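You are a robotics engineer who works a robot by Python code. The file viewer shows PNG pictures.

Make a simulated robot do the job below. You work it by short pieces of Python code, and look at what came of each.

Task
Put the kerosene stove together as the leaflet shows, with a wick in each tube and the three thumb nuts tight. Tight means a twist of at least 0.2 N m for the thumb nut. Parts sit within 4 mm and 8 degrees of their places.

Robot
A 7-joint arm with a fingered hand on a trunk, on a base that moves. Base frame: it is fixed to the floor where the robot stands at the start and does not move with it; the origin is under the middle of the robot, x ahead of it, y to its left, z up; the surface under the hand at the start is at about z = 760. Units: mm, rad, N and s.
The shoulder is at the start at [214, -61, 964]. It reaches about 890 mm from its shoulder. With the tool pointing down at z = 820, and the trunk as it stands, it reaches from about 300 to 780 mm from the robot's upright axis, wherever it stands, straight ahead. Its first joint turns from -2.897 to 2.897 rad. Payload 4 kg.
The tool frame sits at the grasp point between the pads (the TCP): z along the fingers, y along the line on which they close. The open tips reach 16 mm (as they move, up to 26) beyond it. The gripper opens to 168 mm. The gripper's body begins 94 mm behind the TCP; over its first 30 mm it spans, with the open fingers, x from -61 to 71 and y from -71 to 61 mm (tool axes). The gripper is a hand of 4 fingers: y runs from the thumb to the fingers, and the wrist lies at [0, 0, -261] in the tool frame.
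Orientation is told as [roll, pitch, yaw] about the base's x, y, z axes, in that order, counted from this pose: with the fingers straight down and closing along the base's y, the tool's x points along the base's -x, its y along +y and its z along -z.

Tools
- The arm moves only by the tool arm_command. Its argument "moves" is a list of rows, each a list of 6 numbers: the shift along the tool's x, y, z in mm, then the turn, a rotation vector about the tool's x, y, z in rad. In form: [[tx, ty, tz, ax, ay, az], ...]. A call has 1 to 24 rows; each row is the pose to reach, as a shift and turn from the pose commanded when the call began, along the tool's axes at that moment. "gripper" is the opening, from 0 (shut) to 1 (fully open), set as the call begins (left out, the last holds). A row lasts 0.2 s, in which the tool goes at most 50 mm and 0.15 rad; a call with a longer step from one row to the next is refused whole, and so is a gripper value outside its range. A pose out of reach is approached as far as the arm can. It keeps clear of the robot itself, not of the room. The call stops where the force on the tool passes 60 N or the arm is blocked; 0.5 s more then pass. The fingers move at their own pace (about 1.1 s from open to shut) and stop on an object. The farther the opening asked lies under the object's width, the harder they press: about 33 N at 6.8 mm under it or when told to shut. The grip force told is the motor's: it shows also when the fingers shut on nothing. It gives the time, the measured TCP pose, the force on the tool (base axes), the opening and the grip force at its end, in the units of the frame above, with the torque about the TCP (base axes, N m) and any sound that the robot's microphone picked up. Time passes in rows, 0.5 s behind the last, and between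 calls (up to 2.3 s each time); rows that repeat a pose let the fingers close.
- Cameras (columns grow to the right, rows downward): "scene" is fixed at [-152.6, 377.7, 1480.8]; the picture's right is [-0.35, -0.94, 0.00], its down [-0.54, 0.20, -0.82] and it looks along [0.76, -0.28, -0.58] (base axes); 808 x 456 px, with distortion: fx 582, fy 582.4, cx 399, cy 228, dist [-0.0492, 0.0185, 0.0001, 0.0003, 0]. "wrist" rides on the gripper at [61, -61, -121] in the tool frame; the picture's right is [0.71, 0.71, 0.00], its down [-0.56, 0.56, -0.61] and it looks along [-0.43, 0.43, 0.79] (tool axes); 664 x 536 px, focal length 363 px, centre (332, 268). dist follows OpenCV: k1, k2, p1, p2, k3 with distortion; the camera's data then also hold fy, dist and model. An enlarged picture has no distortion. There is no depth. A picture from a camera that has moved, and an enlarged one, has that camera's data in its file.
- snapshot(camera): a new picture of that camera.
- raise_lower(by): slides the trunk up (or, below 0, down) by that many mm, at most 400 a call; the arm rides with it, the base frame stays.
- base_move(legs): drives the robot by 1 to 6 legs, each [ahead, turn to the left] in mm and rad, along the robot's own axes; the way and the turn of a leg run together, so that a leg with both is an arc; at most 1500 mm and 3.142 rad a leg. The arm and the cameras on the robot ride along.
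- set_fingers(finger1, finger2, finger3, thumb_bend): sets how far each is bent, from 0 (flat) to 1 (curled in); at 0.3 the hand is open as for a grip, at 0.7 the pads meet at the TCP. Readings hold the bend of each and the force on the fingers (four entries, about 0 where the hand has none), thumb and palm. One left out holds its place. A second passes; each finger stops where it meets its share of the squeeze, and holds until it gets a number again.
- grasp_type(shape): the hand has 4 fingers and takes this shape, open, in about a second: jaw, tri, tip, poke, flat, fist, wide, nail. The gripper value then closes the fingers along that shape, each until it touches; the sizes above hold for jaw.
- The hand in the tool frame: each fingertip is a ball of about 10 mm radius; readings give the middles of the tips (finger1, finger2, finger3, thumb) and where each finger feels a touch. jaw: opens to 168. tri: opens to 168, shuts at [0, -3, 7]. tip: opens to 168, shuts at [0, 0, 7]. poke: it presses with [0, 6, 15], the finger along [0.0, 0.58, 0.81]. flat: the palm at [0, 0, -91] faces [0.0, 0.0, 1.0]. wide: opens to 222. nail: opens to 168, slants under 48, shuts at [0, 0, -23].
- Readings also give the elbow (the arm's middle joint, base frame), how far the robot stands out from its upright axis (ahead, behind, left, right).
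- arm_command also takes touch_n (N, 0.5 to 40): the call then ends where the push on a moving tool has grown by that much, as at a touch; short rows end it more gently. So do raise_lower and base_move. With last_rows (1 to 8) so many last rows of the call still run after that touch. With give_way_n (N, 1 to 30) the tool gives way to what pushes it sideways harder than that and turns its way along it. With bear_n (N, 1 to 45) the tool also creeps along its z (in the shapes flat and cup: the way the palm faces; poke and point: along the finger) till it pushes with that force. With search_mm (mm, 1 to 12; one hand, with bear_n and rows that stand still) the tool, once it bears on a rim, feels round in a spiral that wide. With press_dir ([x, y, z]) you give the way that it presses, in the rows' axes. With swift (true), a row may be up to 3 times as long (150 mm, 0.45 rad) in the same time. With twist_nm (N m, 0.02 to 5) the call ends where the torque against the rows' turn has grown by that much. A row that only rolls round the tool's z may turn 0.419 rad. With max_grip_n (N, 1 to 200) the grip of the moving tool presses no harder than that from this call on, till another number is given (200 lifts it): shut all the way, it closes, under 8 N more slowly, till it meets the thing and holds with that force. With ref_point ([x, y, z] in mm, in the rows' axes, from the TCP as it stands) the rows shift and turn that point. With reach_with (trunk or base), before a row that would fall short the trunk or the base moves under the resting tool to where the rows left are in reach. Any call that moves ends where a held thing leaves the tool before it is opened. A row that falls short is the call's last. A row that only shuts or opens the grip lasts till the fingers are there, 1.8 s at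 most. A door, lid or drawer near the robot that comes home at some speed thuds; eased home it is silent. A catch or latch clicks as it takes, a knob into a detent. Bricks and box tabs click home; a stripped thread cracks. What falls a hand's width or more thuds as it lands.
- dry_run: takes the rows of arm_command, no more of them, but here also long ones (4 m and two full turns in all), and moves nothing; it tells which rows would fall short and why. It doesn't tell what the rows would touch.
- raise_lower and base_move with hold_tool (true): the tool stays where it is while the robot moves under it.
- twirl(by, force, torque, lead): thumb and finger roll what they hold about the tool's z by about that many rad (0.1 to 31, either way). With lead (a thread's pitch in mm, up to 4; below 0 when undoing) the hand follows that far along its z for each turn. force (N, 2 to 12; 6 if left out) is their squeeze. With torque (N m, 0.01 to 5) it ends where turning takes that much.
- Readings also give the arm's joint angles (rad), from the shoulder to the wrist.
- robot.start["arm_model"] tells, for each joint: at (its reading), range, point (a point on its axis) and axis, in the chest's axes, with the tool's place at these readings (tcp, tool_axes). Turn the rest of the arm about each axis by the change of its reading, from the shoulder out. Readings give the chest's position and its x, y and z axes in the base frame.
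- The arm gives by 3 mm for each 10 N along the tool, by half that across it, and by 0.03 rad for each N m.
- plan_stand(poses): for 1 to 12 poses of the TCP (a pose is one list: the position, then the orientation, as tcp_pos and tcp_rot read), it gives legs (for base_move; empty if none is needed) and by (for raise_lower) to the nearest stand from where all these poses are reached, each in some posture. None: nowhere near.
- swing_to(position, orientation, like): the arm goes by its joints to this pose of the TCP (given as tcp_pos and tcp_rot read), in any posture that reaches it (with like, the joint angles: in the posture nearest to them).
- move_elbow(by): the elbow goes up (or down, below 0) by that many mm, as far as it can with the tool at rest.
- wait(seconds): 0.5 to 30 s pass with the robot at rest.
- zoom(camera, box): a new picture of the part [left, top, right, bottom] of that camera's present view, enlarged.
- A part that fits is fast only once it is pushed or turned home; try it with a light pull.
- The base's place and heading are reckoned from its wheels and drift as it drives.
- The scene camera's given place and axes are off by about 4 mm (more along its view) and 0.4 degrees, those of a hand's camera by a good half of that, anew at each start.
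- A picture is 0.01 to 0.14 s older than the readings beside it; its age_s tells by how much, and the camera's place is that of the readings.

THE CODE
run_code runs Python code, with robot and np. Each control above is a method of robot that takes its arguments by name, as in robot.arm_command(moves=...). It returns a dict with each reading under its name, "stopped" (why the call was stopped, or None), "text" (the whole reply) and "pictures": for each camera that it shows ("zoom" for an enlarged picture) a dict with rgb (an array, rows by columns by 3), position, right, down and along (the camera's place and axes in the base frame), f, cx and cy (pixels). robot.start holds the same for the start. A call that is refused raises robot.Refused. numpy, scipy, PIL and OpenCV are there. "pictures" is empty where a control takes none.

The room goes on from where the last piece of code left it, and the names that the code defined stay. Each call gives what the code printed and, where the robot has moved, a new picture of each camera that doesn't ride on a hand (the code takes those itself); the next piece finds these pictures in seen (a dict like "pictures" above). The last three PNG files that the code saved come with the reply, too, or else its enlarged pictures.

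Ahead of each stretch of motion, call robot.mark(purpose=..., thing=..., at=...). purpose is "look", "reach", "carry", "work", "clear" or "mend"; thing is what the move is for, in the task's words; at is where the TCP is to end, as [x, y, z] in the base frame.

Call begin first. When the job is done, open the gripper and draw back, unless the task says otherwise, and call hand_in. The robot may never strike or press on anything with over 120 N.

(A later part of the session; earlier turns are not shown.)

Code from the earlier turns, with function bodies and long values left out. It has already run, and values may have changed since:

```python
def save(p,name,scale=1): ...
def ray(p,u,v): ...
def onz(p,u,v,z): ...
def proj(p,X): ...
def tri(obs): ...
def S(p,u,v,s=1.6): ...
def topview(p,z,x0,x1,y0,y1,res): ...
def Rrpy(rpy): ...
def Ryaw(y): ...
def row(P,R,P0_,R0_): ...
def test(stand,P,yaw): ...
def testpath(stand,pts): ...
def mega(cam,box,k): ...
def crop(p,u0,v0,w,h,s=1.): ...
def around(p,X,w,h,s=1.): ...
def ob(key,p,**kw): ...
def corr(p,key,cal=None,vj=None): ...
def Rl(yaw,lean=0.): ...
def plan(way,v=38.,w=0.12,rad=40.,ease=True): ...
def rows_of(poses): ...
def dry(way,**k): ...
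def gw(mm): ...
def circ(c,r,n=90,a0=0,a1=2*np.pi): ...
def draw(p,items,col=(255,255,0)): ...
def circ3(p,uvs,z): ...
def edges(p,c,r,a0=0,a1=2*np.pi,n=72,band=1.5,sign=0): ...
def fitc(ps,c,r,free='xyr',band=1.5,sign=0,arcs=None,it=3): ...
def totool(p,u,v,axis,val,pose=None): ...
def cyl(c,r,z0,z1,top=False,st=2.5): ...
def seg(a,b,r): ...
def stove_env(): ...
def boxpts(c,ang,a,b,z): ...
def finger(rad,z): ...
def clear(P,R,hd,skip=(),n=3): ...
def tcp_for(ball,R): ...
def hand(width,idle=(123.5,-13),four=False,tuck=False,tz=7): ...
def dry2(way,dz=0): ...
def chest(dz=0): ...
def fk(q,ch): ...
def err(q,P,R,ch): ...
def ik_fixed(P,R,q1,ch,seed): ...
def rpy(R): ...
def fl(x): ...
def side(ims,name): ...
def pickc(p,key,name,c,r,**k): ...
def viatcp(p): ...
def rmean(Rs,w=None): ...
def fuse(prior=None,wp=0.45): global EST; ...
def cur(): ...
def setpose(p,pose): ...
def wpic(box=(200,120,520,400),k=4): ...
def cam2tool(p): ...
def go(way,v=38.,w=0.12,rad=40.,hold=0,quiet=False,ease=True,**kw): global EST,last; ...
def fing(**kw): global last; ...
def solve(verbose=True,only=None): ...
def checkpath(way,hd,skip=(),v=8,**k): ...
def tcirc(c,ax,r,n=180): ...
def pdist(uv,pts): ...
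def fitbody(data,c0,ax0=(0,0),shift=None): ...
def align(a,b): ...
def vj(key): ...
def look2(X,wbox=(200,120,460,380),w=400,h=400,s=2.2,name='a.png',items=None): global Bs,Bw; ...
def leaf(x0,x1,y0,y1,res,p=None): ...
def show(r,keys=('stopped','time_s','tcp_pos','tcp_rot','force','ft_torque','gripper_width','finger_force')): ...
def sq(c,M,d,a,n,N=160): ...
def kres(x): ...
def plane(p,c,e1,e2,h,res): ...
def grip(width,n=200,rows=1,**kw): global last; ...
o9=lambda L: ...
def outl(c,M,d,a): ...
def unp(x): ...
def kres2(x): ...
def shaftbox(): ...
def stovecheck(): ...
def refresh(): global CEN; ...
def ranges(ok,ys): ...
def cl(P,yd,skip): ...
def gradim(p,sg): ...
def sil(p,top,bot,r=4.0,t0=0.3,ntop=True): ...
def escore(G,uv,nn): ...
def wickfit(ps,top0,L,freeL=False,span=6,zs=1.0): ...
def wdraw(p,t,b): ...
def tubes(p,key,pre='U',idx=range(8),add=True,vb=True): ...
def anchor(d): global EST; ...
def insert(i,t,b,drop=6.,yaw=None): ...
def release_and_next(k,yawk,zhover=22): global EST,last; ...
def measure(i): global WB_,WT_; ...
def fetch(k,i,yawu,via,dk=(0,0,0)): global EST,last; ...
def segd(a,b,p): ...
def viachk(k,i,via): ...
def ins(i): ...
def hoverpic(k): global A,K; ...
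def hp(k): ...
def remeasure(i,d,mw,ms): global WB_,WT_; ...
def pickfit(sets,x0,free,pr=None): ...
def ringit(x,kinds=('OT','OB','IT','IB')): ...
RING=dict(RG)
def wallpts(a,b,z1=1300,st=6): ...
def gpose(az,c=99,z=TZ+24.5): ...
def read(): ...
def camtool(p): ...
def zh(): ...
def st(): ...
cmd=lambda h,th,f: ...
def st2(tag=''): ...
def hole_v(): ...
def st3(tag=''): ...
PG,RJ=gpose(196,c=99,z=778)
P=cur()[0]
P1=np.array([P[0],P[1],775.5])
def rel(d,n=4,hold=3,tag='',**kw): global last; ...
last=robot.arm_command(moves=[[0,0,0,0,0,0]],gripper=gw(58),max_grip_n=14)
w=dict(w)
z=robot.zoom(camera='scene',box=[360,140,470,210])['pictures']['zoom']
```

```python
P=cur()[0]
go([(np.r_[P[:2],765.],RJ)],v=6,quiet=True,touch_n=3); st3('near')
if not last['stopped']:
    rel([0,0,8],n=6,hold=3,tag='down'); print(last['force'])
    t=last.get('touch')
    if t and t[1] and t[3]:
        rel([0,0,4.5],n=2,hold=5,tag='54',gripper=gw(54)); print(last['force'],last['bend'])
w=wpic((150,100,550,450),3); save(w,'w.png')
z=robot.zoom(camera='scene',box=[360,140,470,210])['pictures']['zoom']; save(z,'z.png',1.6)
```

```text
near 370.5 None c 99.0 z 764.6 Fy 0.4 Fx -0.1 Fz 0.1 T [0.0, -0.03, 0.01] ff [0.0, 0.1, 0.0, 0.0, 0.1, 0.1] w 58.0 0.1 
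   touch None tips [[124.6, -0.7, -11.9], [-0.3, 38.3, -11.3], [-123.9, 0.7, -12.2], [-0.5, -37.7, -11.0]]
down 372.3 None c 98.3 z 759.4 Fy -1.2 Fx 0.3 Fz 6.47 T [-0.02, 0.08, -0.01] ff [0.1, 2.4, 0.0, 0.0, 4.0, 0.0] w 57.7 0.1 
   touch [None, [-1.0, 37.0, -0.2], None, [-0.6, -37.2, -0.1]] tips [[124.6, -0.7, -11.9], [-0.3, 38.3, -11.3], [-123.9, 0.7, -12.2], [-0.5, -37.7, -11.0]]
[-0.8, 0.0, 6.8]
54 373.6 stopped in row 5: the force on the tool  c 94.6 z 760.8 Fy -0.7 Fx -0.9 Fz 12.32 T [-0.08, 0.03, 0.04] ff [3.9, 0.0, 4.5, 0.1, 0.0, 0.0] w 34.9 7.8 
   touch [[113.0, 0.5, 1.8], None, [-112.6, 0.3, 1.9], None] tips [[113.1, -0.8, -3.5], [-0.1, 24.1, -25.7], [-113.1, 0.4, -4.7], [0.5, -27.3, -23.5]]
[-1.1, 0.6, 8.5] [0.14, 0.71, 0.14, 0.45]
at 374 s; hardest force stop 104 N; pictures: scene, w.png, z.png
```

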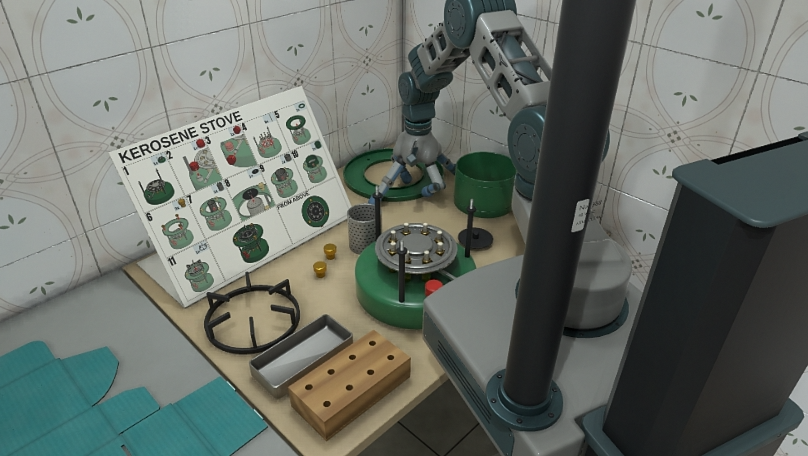

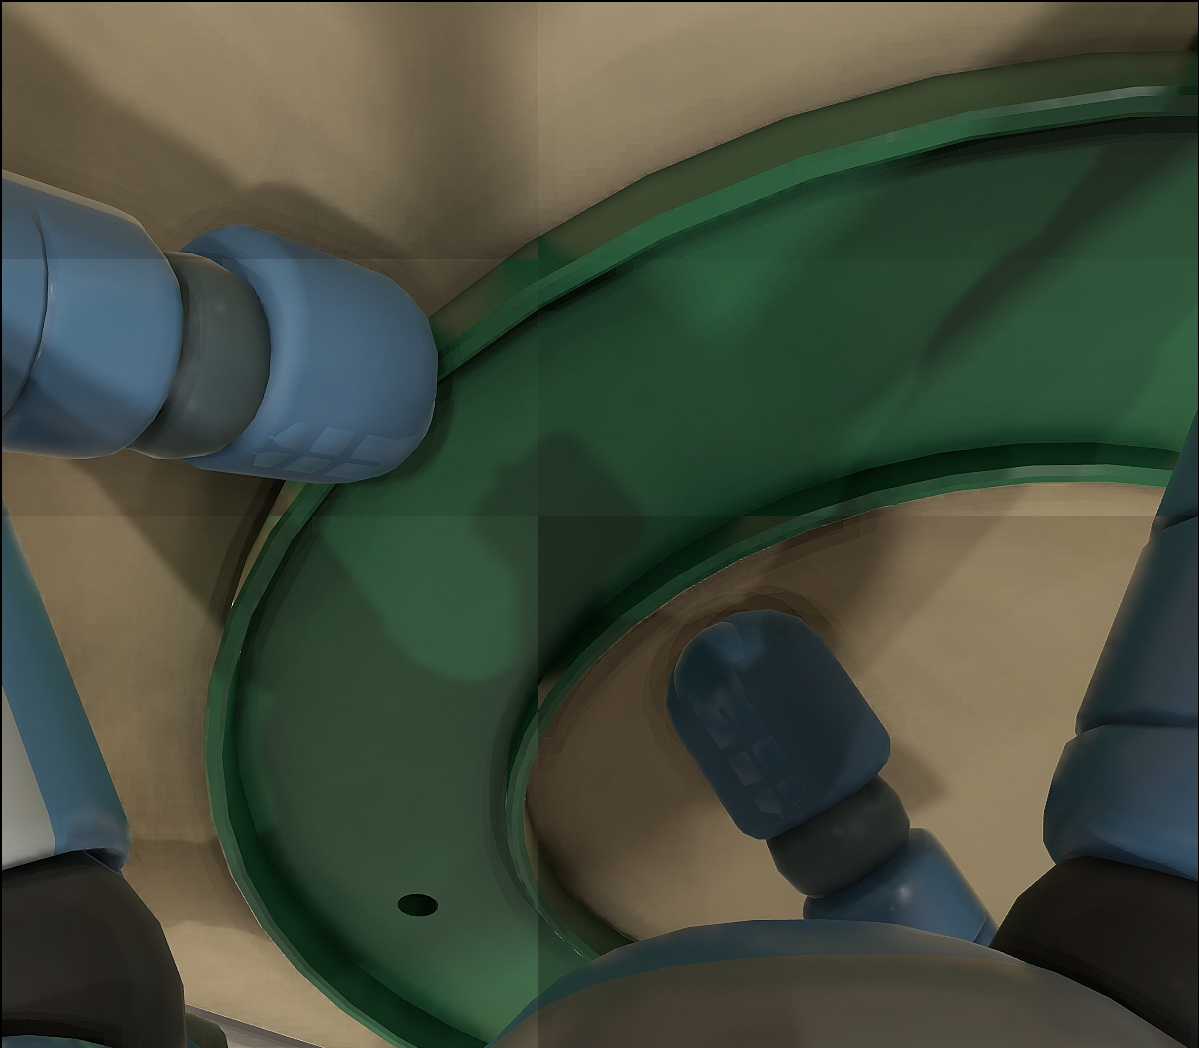

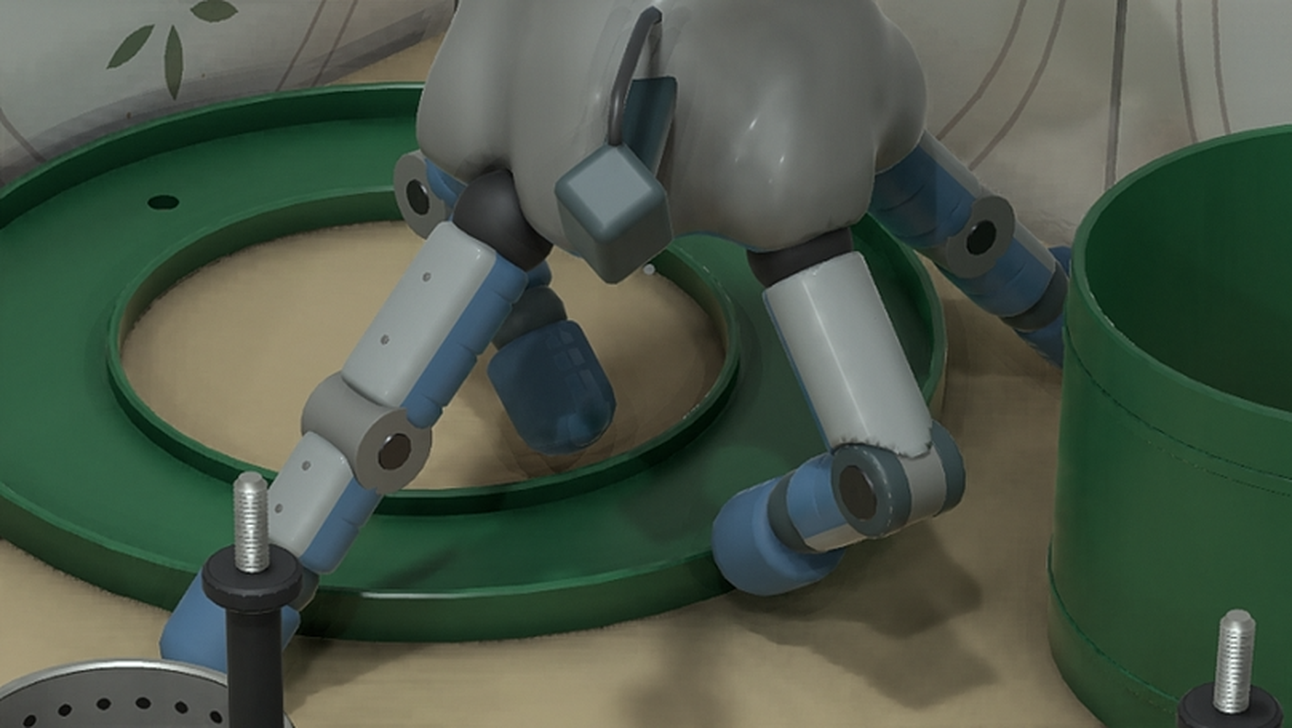

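```python
robot.mark(purpose='mend',thing='green top ring',at=[996.,-63.,798.])
P=cur()[0]
PW,RW=gpose(206.5,c=43,z=798)
print(PW, dry([(P+[0,0,34],RJ),(PW,RW)]) )
go([(P+[0,0,30],RJ),(P+[0,0,38]+(PW-P)*[.3,.3,0],RJ),(PW,RW)],v=16,rad=10,max_grip_n=5); st3('over')
last=robot.grasp_type(shape='tip'); fuse(cur()[0]); st3('tip')
w=wpic((60,40,620,500),2); W_t1=w
w=dict(w); w['rgb']=draw(corr(w,'Wx'),ringit(RING)); save(w,'w.png')
z=mega('scene',[340,120,480,215],6); z['rgb']=draw(corr(z,'S'),ringit(RING)); save(z,'z.png',1.6)
```

```text
every row is in reach
[994.24 -63.22 798.  ] None
est [992.87 -64.83 794.24] [-0.007, -0.001, -1.11] stopped=None | time_s=375.9 | force=[1.0, -0.6, 0.1] | ft_torque=[-0.02, 0.03, 0.01] | gripper_width=54.1 | finger_force=0.0
over 375.9 None c 42.8 z 794.8 Fy 0.8 Fx -0.9 Fz 0.1 T [-0.02, 0.03, 0.01] ff [0.0, 0.1, 0.0, 0.0, 0.0, 0.1] w 54.1 0.0 
   touch None tips [[123.3, 0.2, -11.8], [0.5, 36.0, -16.0], [-124.9, 0.8, -12.4], [0.2, -36.7, -15.9]]
tip 376.8 None c 43.1 z 794.7 Fy -0.6 Fx -0.2 Fz 0.6 T [-0.02, 0.01, 0.0] ff [0.0, 0.0, 0.0, 0.0, 0.0, 0.1] w 163.5 0.1 
   touch None tips [[124.1, -0.4, -13.6], [-0.1, 90.9, 7.3], [-124.9, 0.8, -12.4], [-0.1, -90.2, 7.5]]
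at 377 s; pictures: scene, w.png, z.png
```

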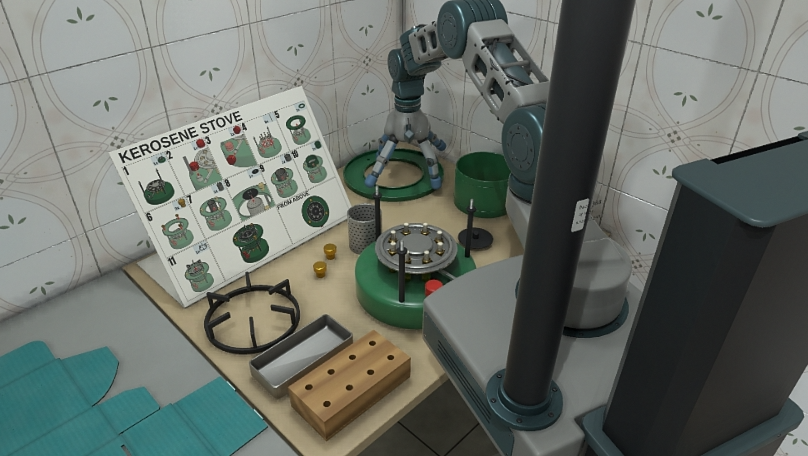

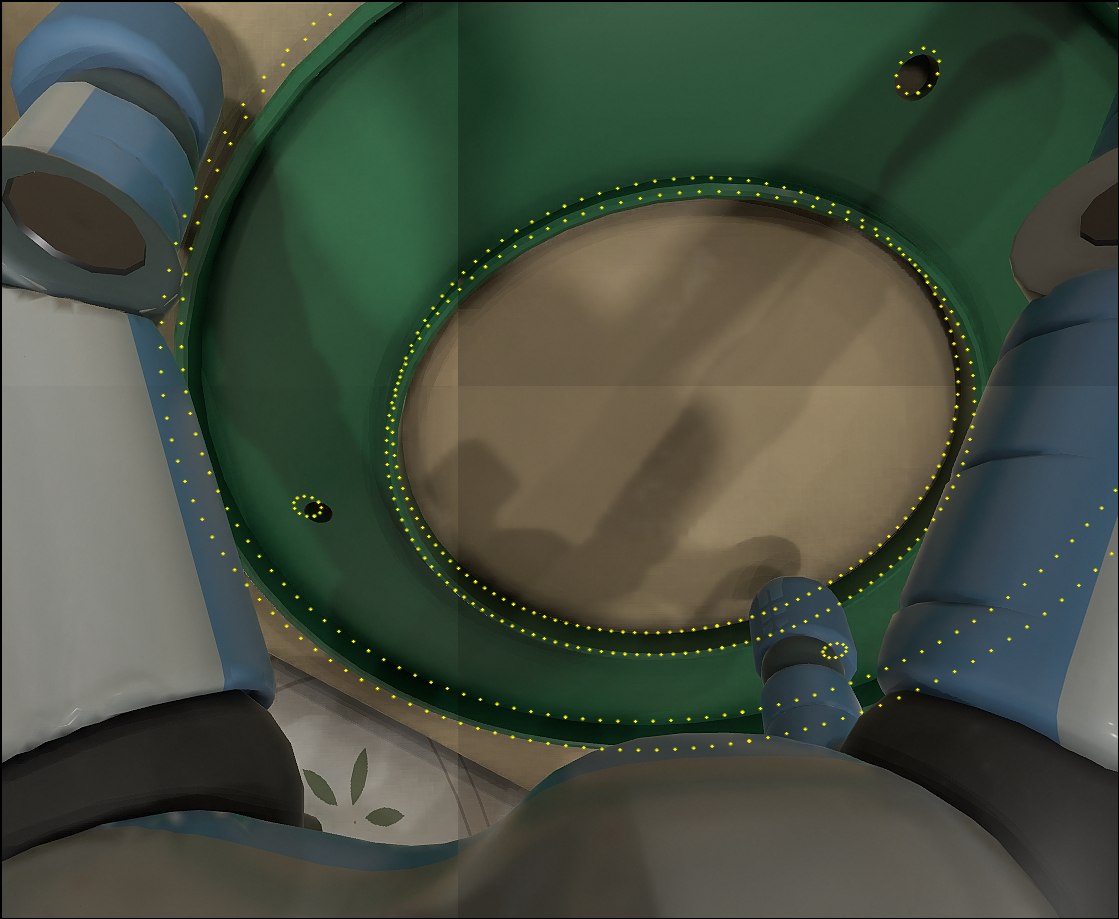

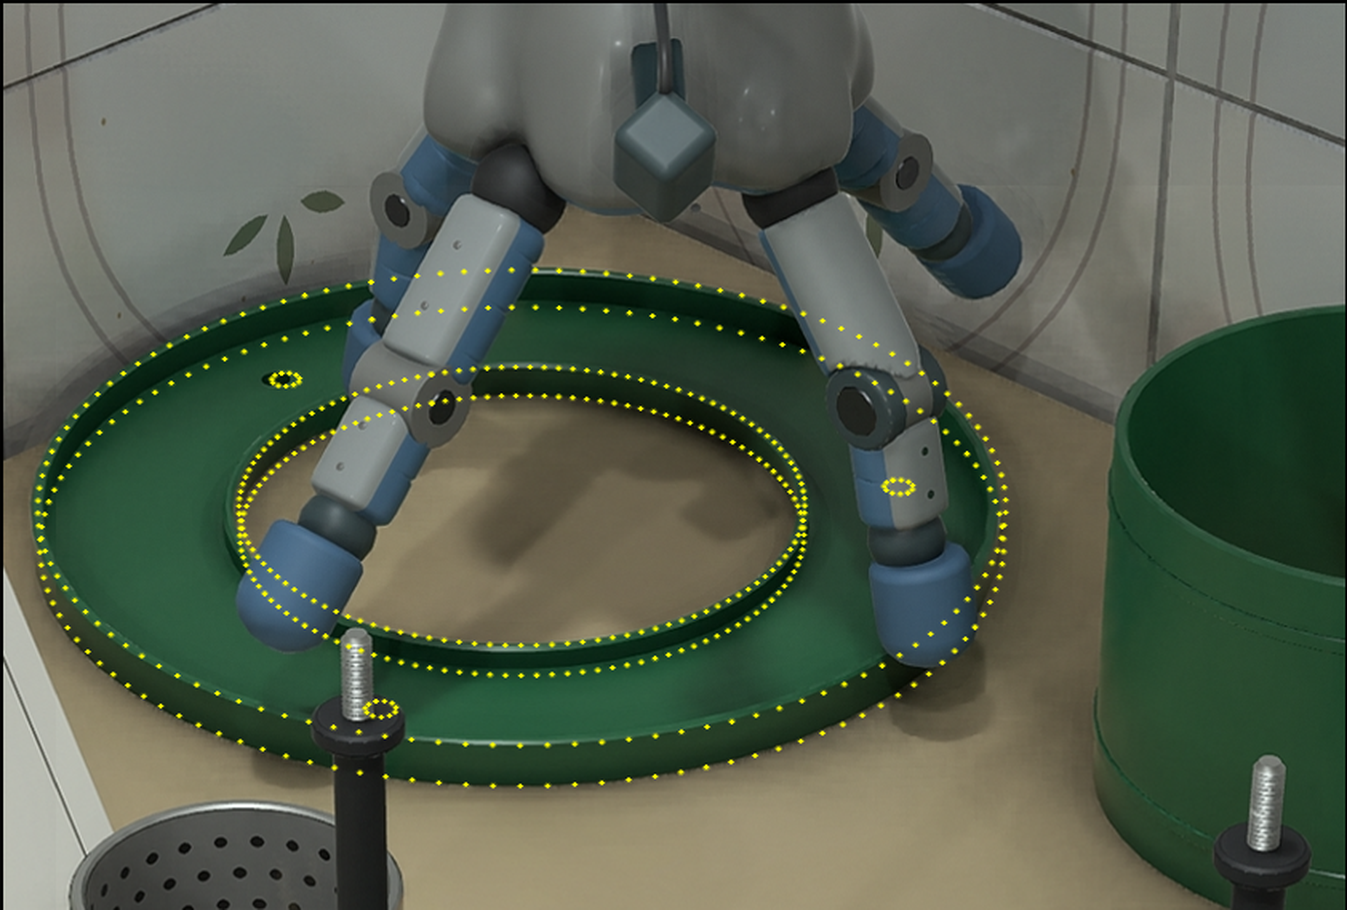

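```python
RC=np.array([1035.,-42.,760.7]); RJ=RW; yJ=RW[:,1].copy()
robot.mark(purpose='reach',thing='green top ring',at=[1002.,-60.,776.])
P=cur()[0]
go([(np.r_[P[:2],776.3],RW)],v=5,quiet=True,hold=2,touch_n=3); st3('down')
rel([0,11,0],n=6,hold=3,tag='push',touch_n=3.5); print(last['force'])
```

```text
down 378.4 None c 47.2 z 776.6 Fy -0.1 Fx 0.3 Fz 0.4 T [0.0, 0.01, 0.02] ff [0.0, 0.0, 0.1, 0.1, 0.0, 0.0] w 166.3 0.0 
   touch None tips [[124.1, -0.4, -13.6], [0.4, 93.6, 5.5], [-124.9, 0.8, -12.4], [-0.2, -93.5, 6.3]]
push 380.5 None c 38.0 z 777.1 Fy -1.4 Fx -0.3 Fz 0.75 T [-0.07, 0.05, 0.02] ff [0.0, 0.0, 0.0, 0.0, 1.4, 0.0] w 167.4 0.0 
   touch [None, None, None, [-0.3, -87.3, 3.5]] tips [[124.1, -0.4, -13.6], [0.4, 93.6, 5.5], [-124.9, 0.8, -12.4], [-0.4, -93.6, 7.0]]
[-1.9, -0.7, 0.7]
at 380 s; pictures: scene
```

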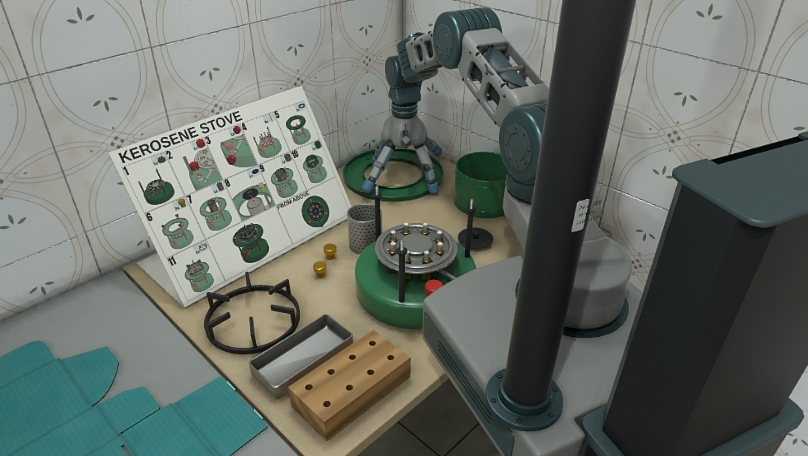

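```python
last=robot.set_fingers(thumb_bend=0.62); st3('thumb5'); print(last['bend'],last['force'])
last=robot.wait(seconds=1.0); st3('w'); print(last['bend'],last['force'])
z=mega('scene',[340,120,480,215],6); z['rgb']=draw(corr(z,'S'),ringit(dict(RING,x=1040.,y=-40.5))); save(z,'z.png',1.6)
w=wpic((40,0,340,250),4); save(w,'w.png')
```

```text
thumb5 381.3 None c 35.2 z 775.7 Fy -0.3 Fx -0.2 Fz 0.18 T [-0.02, 0.02, 0.0] ff [0.1, 0.0, 0.0, 0.1, 0.1, 0.0] w 142.4 0.0 
   touch None tips [[124.1, -0.4, -13.6], [0.4, 93.6, 5.5], [-124.9, 0.8, -12.4], [0.0, -95.3, 5.0]]
[0.04, 0.3, 0.04, 0.31] [0.1, 0.7, -0.3]
w 382.3 None c 35.4 z 775.7 Fy -0.1 Fx 0.2 Fz 0.06 T [0.0, 0.03, 0.03] ff [0.0, 0.1, 0.0, 0.1, 0.0, 0.1] w 142.8 0.2 
   touch None tips [[124.1, -0.4, -13.6], [0.4, 93.6, 5.5], [-124.9, 0.8, -12.4], [0.4, -96.3, 4.8]]
[0.04, 0.3, 0.04, 0.31] [0.7, -0.4, 0.2]
at 382 s; pictures: scene, z.png, w.png
```

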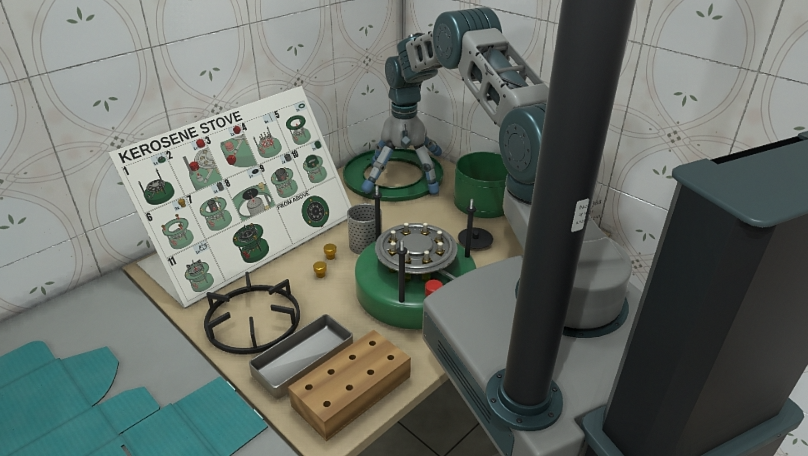

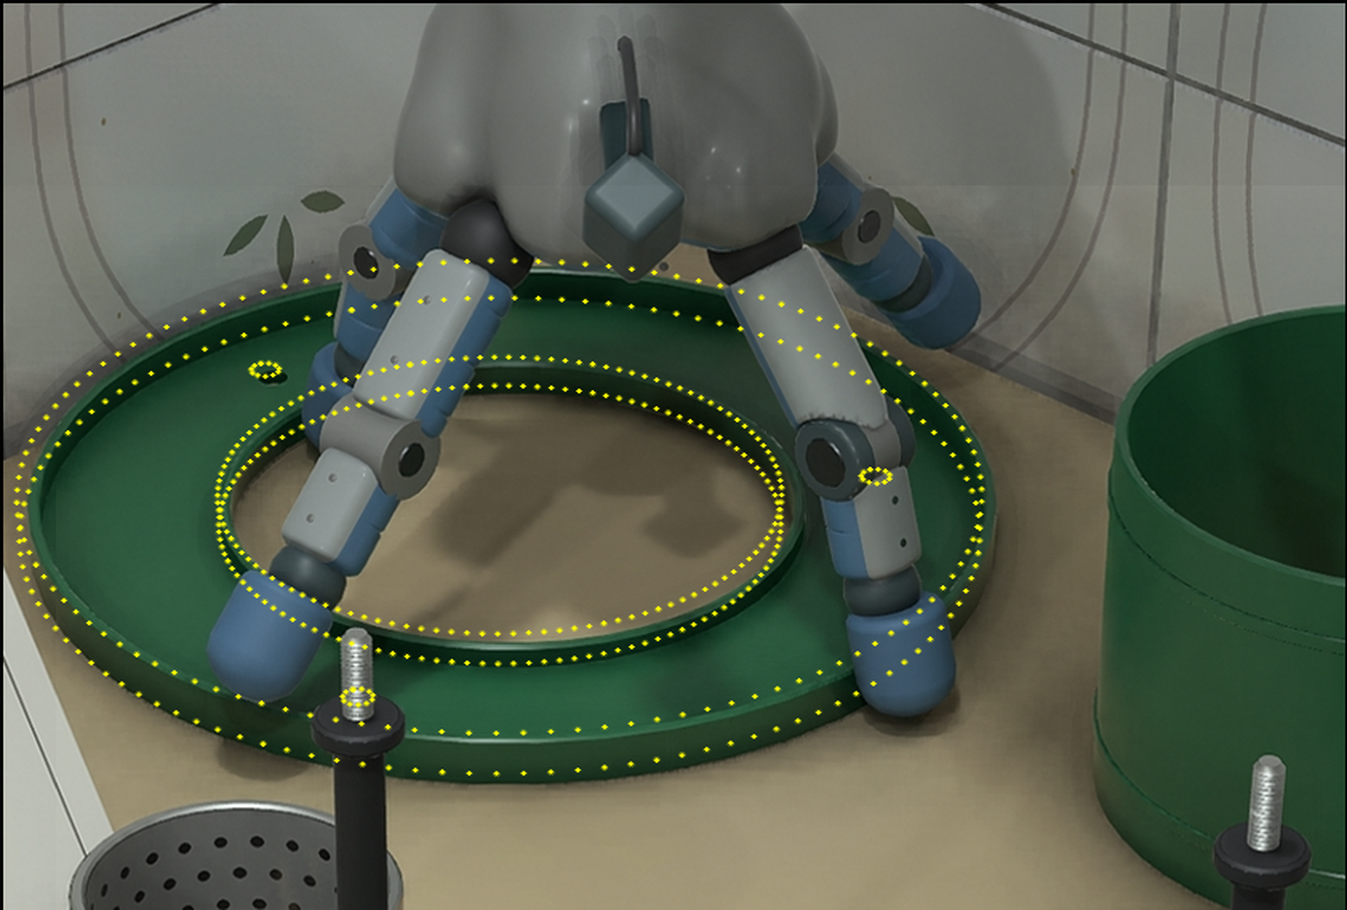

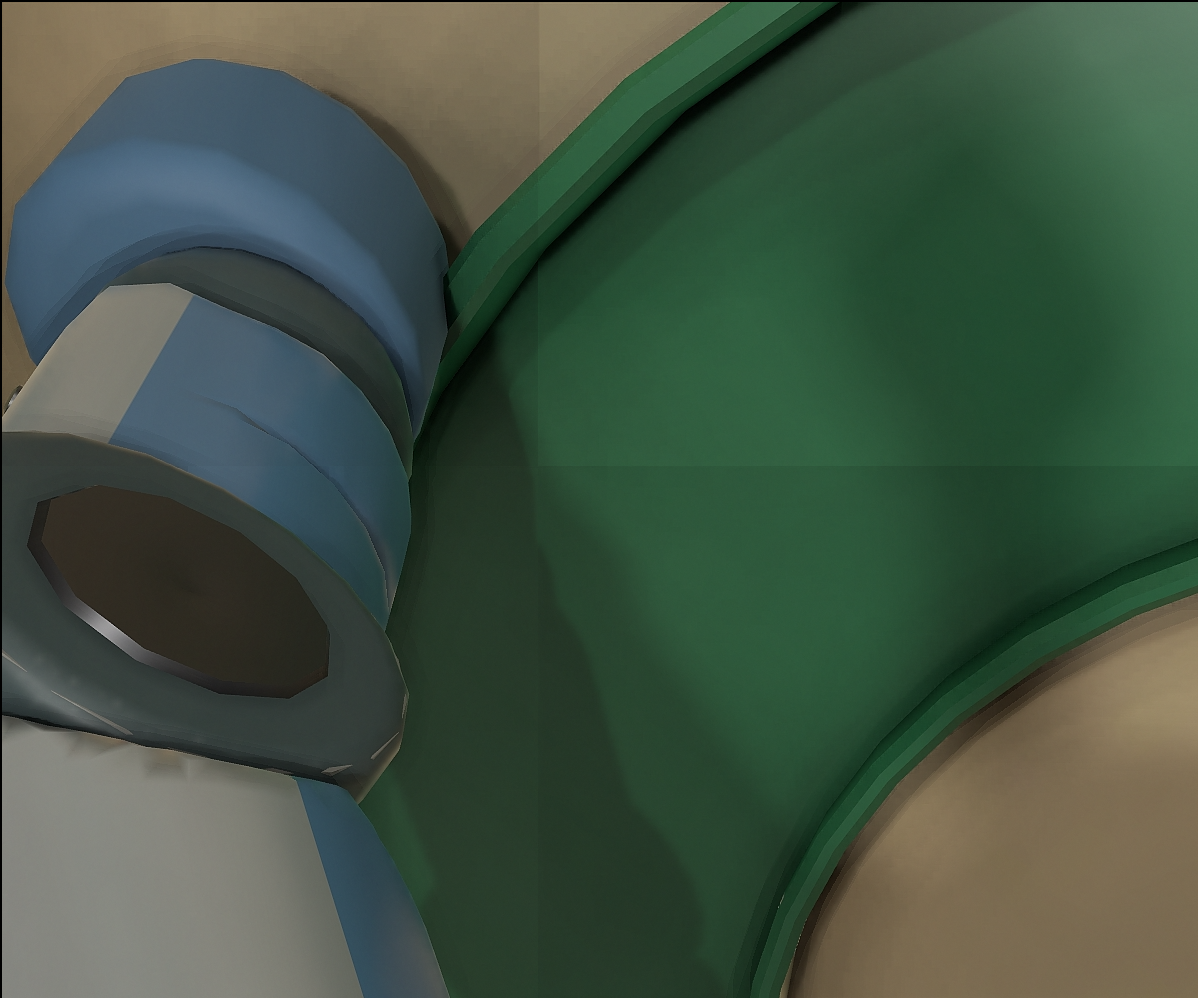

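```python
rows=[[0,1.5,0,-0.013,0,0],[0,3,0,-0.026,0,0]]+[[0,3,0,-0.026,0,0]]*14
last=robot.arm_command(moves=rows,ref_point=[0,-94,7],gripper=0.0,max_grip_n=5); fuse(None); st3('shut5'); print(last['bend'],last['force'])
last=robot.wait(seconds=1.0); st3('w'); print(last['bend'],last['force'])
z=mega('scene',[340,120,480,215],6); z['rgb']=draw(corr(z,'S'),ringit(dict(RING,x=1040.,y=-40.5))); save(z,'z.png',1.6)
w=wpic((40,0,340,250),4); save(w,'w.png')
```

```text
shut5 386.0 None c 33.7 z 778.6 Fy -1.3 Fx -0.1 Fz 0.46 T [-0.05, 0.03, 0.01] ff [0.0, 0.0, 0.0, 0.0, 1.1, 0.1] w 113.9 0.0 
   touch [None, None, None, [-0.3, -86.2, 3.5]] tips [[124.1, -0.4, -13.6], [-0.6, 42.9, 6.6], [-124.9, 0.8, -12.4], [0.2, -92.5, 6.0]]
[0.04, 0.54, 0.04, 0.31] [-0.8, -1.2, 1.0]
w 387.6 None c 33.7 z 778.6 Fy -1.3 Fx -0.2 Fz 0.46 T [0.0, 0.0, -0.01] ff [0.0, 0.0, 0.0, 0.0, 1.1, 0.0] w 84.8 0.1 
   touch [None, None, None, [0.1, -86.1, 3.6]] tips [[124.1, -0.4, -13.6], [0.0, 14.2, 7.1], [-124.9, 0.8, -12.4], [0.2, -92.5, 6.0]]
[0.04, 0.68, 0.04, 0.31] [-0.3, -0.9, 0.3]
at 392 s; pictures: scene, z.png, w.png
```

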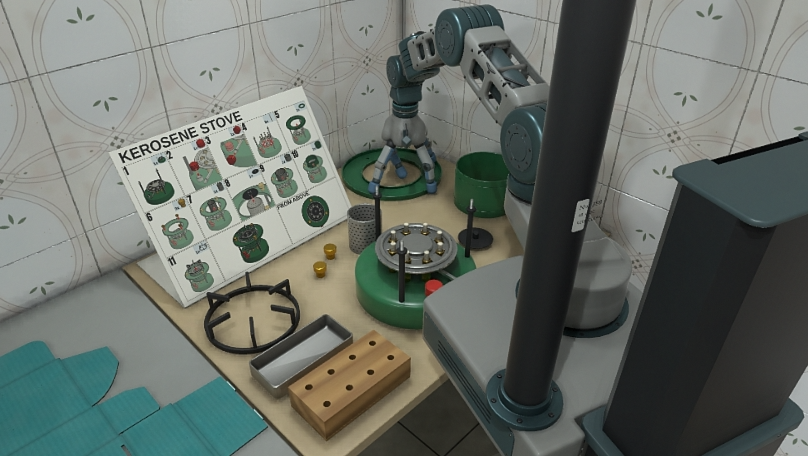

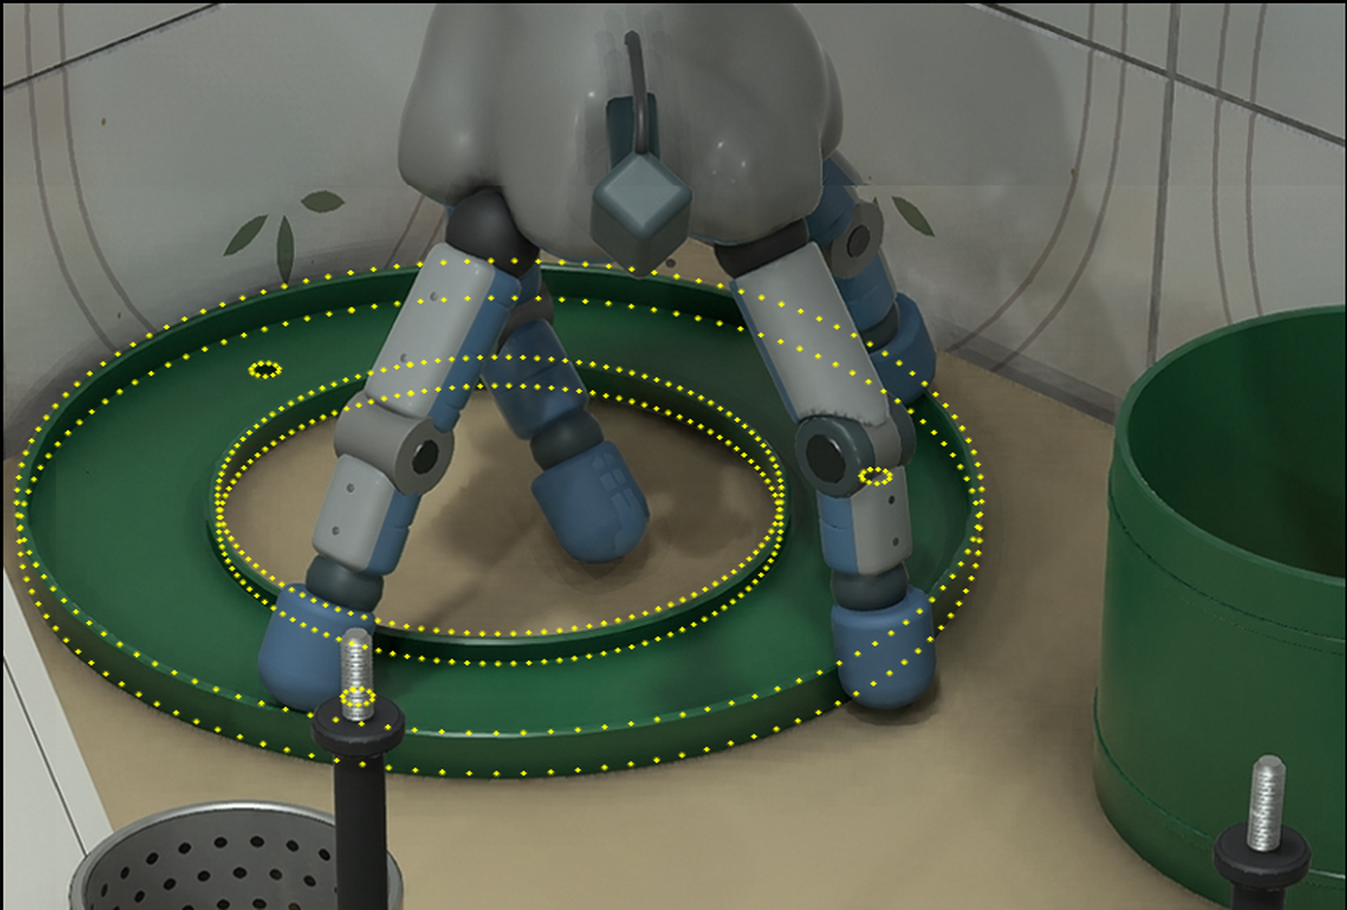

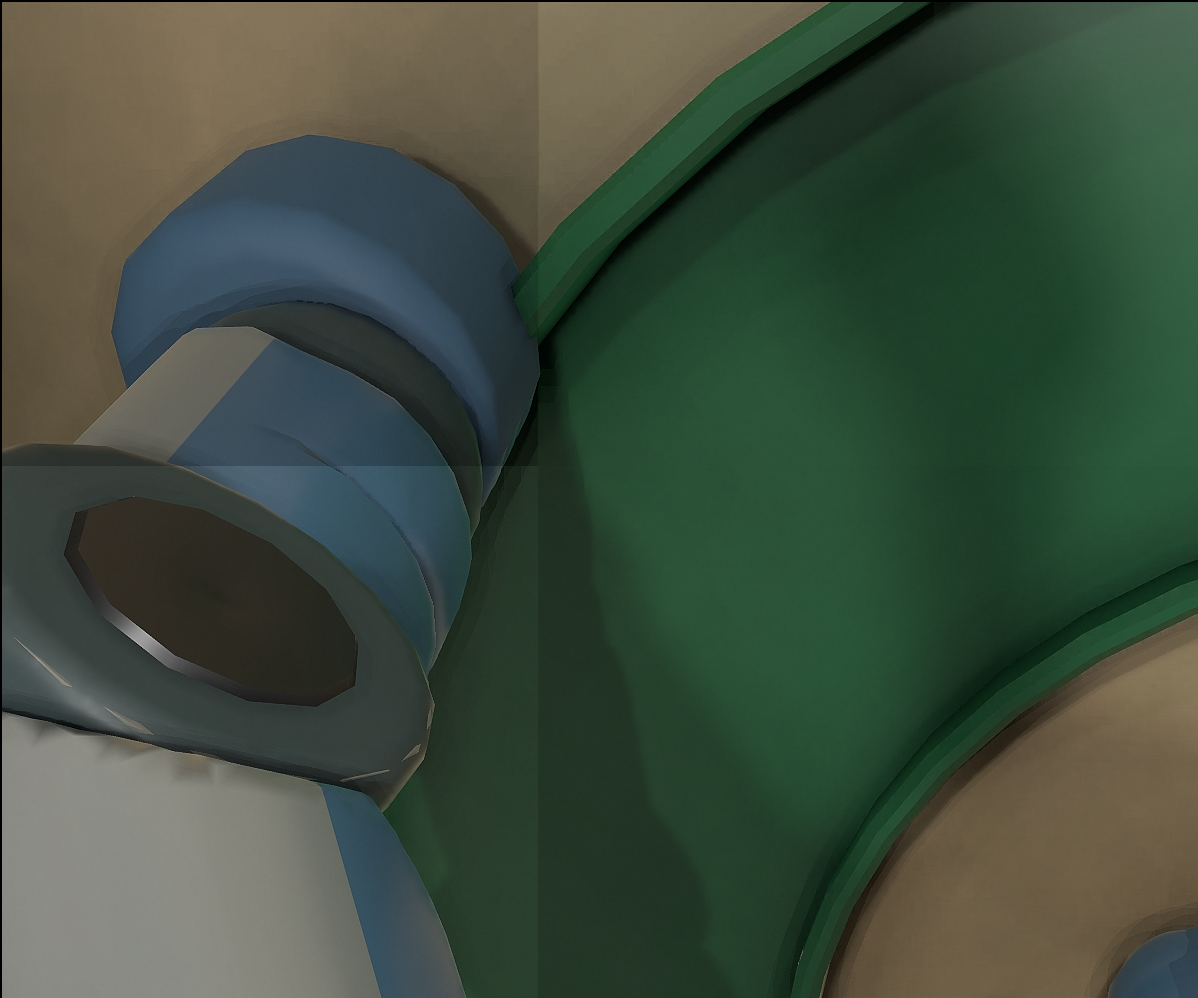

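```python
last=robot.wait(seconds=0.5); fuse(None); st3('w'); print(last['bend'],last['force'],last['tcp_rot'])
RC=np.array([1040.,-40.5,760.7])
def st4(tag=''):
    P,R=cur(); t=np.array(last['fingertips']); F=np.array(last.get('mean force') or last['force'])
    Wt=P+t@R.T; d=Wt-RC
    print(tag,last['time_s'],str(last['stopped'])[:50],'Fy %.1f Fz %.1f'%(F@yJ,F[2]),'ff',last['finger forces'],'motor',last['finger_force'],'w',last['gripper_width'],'bend',last['bend'])
    print('    tips',last['fingertips'],'touch',last.get('touch'))
    print('    radial',(-(d@yJ)).round(1),'height',(Wt[:,2]-760.2).round(1),'tcp',P.round(1),np.round(rpy(R),3))
st4()
```

```text
w 394.2 None c 35.8 z 779.0 Fy -3.8 Fx 0.0 Fz 1.14 T [-0.08, 0.09, -0.03] ff [0.0, 0.0, 0.1, 0.0, 4.3, 0.0] w 78.7 4.9 
   touch [None, None, None, [0.4, -83.0, 5.0]] tips [[102.2, -0.1, 1.5], [-0.3, 1.1, 2.2], [-101.6, -0.4, 3.5], [0.8, -89.0, 7.1]]
[0.23, 0.74, 0.23, 0.32] [-4.3, -1.7, 1.0] [0.021, 0.001, -1.104]
 394.2 None Fy -3.8 Fz 1.1 ff [0.0, 0.0, 0.1, 0.0, 4.3, 0.0] motor 4.9 w 78.7 bend [0.23, 0.74, 0.23, 0.32]
    tips [[102.2, -0.1, 1.5], [-0.3, 1.1, 2.2], [-101.6, -0.4, 3.5], [0.8, -89.0, 7.1]] touch [None, None, None, [0.4, -83.0, 5.0]]
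    radial [ 41.7  40.2  41.3 130.1] height [18.  17.1 15.6 10.3] tcp [1003.3  -59.4  779.5] [ 0.02  0.   -1.1 ]
at 395 s; pictures: scene
```

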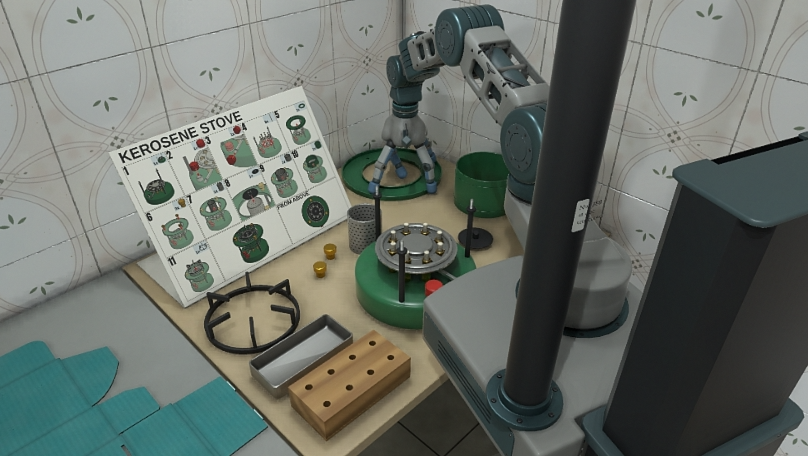

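```python
robot.mark(purpose='work',thing='green top ring',at=[1003.,-59.,805.])
last=robot.arm_command(moves=[[0,0,1,0,0,0]]+[[0,0,2,0,0,0]]*5,max_grip_n=10); fuse(None); st4('10N'); print(last['force'])
```

```text
10N 396.5 None Fy -7.5 Fz 3.5 ff [0.3, 0.1, 0.2, 0.0, 8.1, 0.0] motor 9.3 w 76.6 bend [0.27, 0.77, 0.27, 0.32]
    tips [[96.8, 0.3, 5.2], [0.1, -5.7, -0.9], [-97.8, 0.0, 4.7], [-0.1, -85.7, 6.9]] touch [None, None, [-98.3, 0.4, 13.9], [0.4, -82.1, 4.4]]
    radial [ 43.5  49.4  43.5 129.3] height [12.9 18.6 12.7  9.6] tcp [1001.   -60.3  778. ] [ 0.01  0.   -1.11]
[-7.9, -4.2, 4.0]
at 397 s; pictures: scene
```

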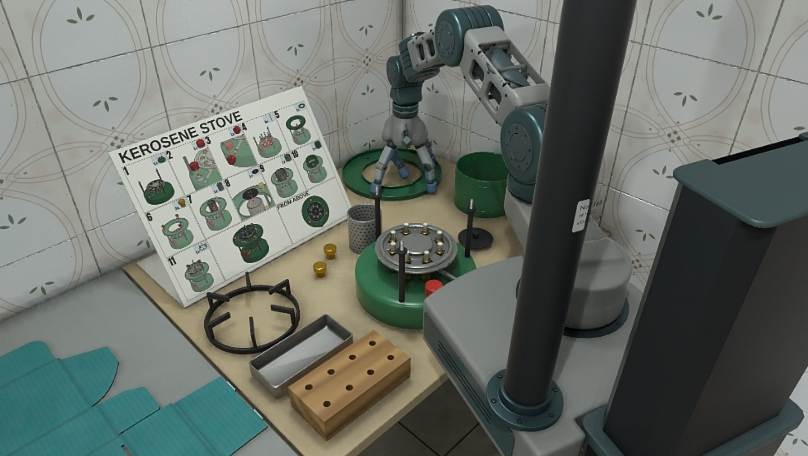

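```python
rows=[[0,0,0,-0.06,0,0],[0,0,0,-0.12,0,0],[0,0,-0.5,-0.17,0,0]]+[[0,0,-0.5,-0.17,0,0]]*3
last=robot.arm_command(moves=rows,ref_point=[0,-83,6]); fuse(None); st4('pitch'); print(last['force'])
def wmove(d,n=4,hold=3,tag='',ax=0.,ref=None,**kw):
    global last
    P,R=cur(); dt=R.T@np.array(d,float); r=np.r_[dt,ax,0,0]
    if ref is not None: kw['ref_point']=[float(x) for x in ref]
    last=robot.arm_command(moves=[[float(x) for x in r*(i+1)/n] for i in range(n)]+[[float(x) for x in r]]*hold,**kw); fuse(None); st4(tag)
if last.get('touch') and last['touch'][3] and last['fingertips'][3][1]<-78:
    wmove([0,0,9],n=4,hold=3,tag='up9')
z=mega('scene',[340,120,480,215],6); z['rgb']=draw(corr(z,'S'),ringit(dict(RING,x=1040.,y=-40.5))); save(z,'z.png',1.6)
w=wpic((40,0,340,250),4); save(w,'w.png')
```

```text
pitch 400.8 None Fy -8.6 Fz 2.8 ff [0.0, 0.0, 0.0, 0.1, 9.6, 0.0] motor 10.2 w 71.8 bend [0.27, 0.78, 0.27, 0.34]
    tips [[96.8, 0.3, 5.2], [0.2, -7.7, -2.4], [-96.4, 0.0, 5.1], [-0.2, -84.2, 7.9]] touch [None, None, None, [-0.3, -81.0, 7.5]]
    radial [ 44.8  53.9  44.9 127.4] height [26.1 31.9 25.5  8.2] tcp [999.2 -61.6 791.1] [ 0.18  0.   -1.11]
[-8.5, -4.2, 1.4]
up9 402.9 None Fy -10.2 Fz -1.2 ff [0.1, 0.0, 0.0, 0.0, 10.0, 0.1] motor 10.1 w 70.6 bend [0.27, 0.77, 0.27, 0.34]
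    tips [[96.8, 0.3, 5.2], [0.6, -9.1, -0.6], [-96.4, 0.0, 5.1], [0.8, -85.2, 7.0]] touch [None, None, None, [0.0, -81.1, 7.2]]
    radial [ 44.3  54.4  44.2 127.8] height [35.3 38.7 34.2 17.3] tcp [1000.2  -62.4  800. ] [ 0.18  0.01 -1.11]
at 408 s; pictures: scene, z.png, w.png
```

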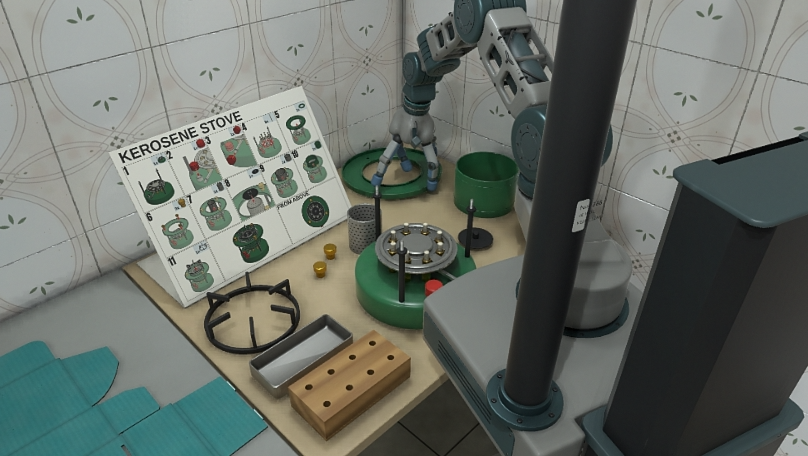

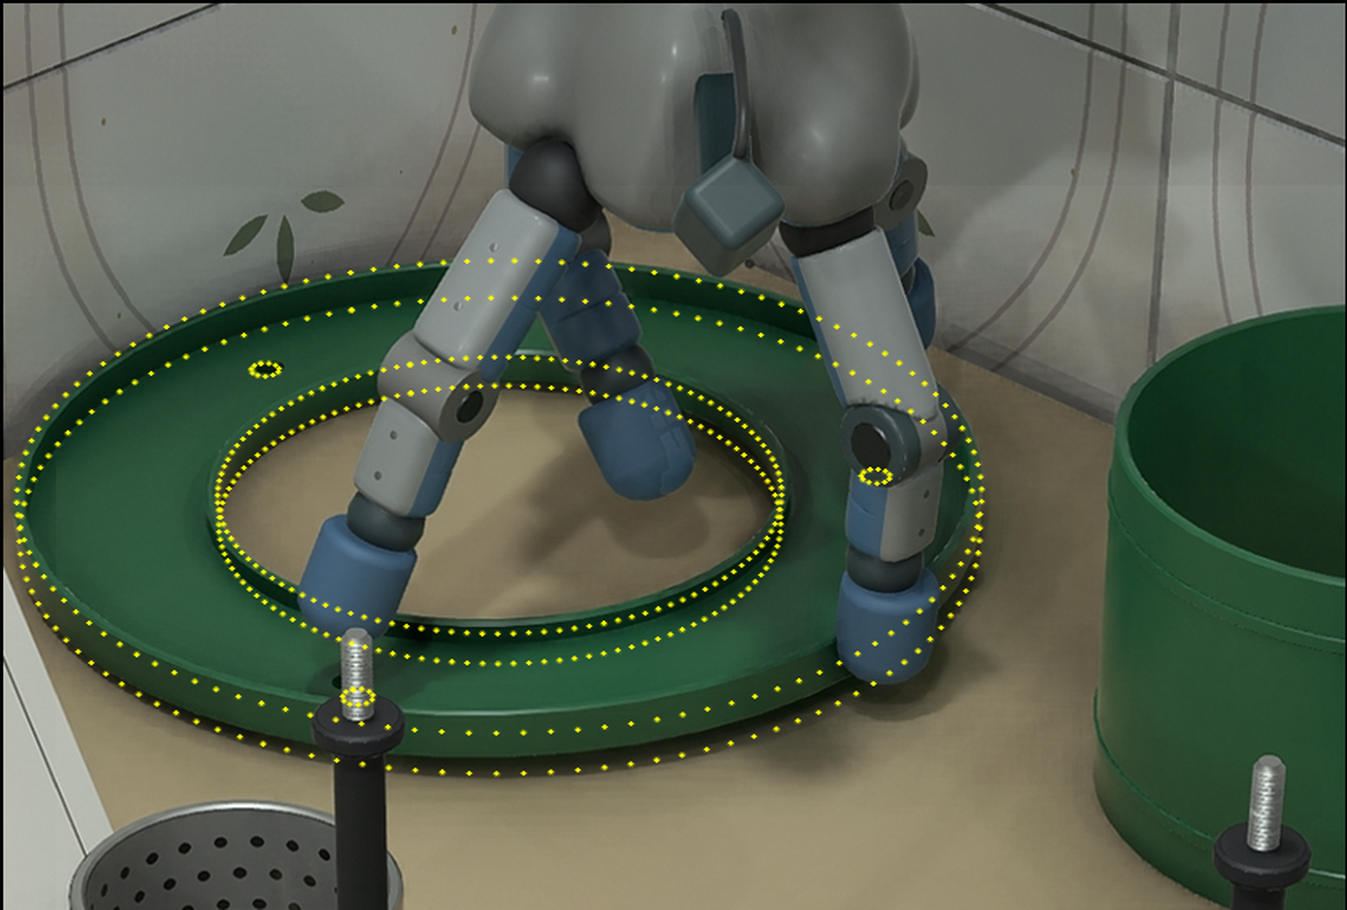

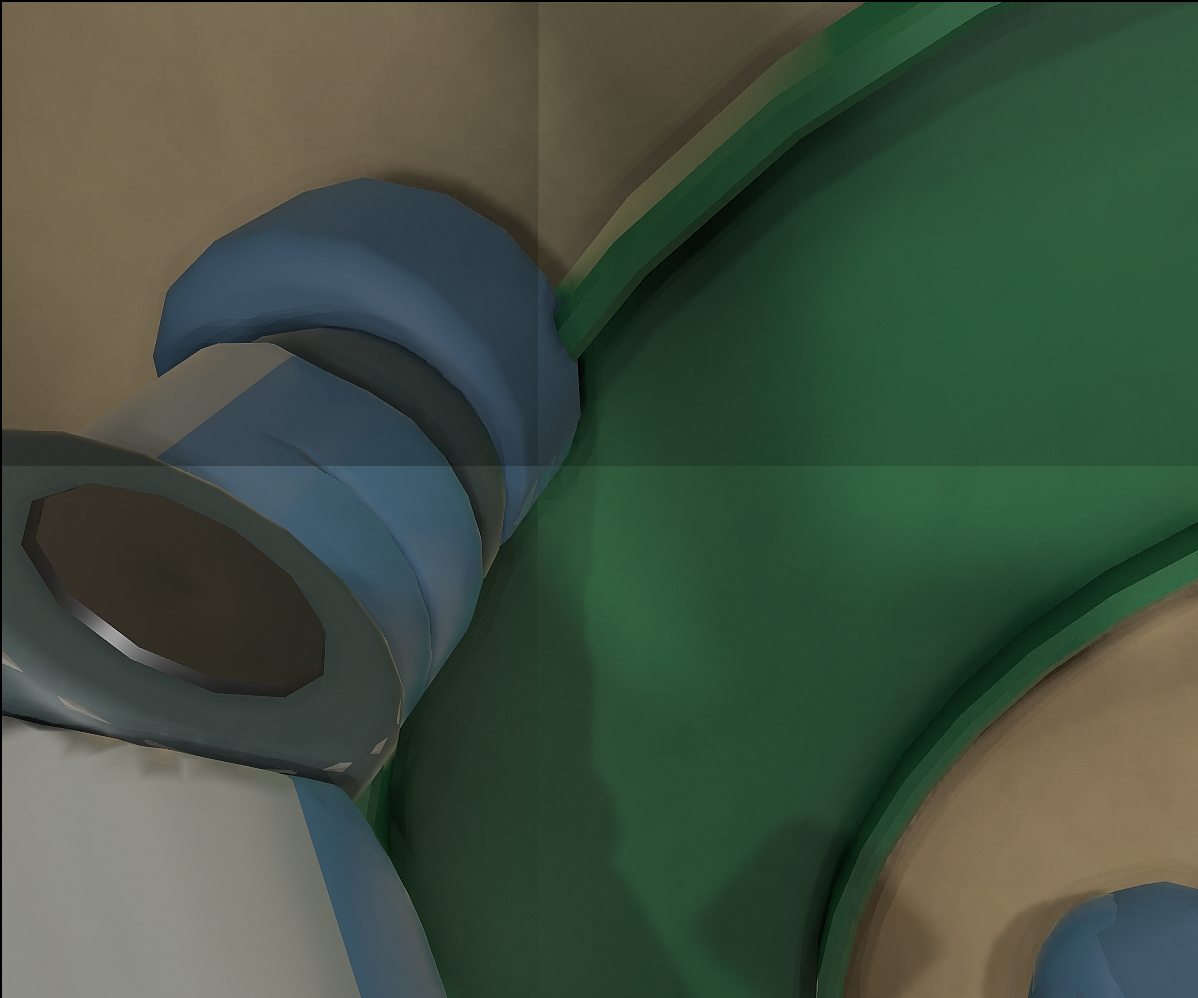

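```python
last=robot.set_fingers(finger1=0.0,finger3=0.0,finger2=0.68); fuse(cur()[0]); st4('set'); print(last['force'])
z=mega('scene',[340,120,480,215],6); z['rgb']=draw(corr(z,'S'),ringit(dict(RING,x=1040.,y=-40.5))); save(z,'z.png',1.6)
```

```text
set 411.0 None Fy -8.7 Fz -1.5 ff [0.0, 0.1, 0.1, 0.0, 8.7, 0.0] motor 4.5 w 131.6 bend [0.1, 0.74, 0.1, 0.33]
    tips [[118.0, -0.4, -8.0], [0.0, 2.0, 1.8], [-117.9, 0.2, -8.7], [-0.1, -86.6, 7.1]] touch [None, None, None, [0.2, -81.9, 8.2]]
    radial [ 47.1  42.7  46.2 128.8] height [48.1 38.4 47.9 16.8] tcp [1000.5  -62.2  800. ] [ 0.19  0.   -1.11]
[-7.5, -3.7, -0.7]
at 411 s; pictures: scene, z.png
```

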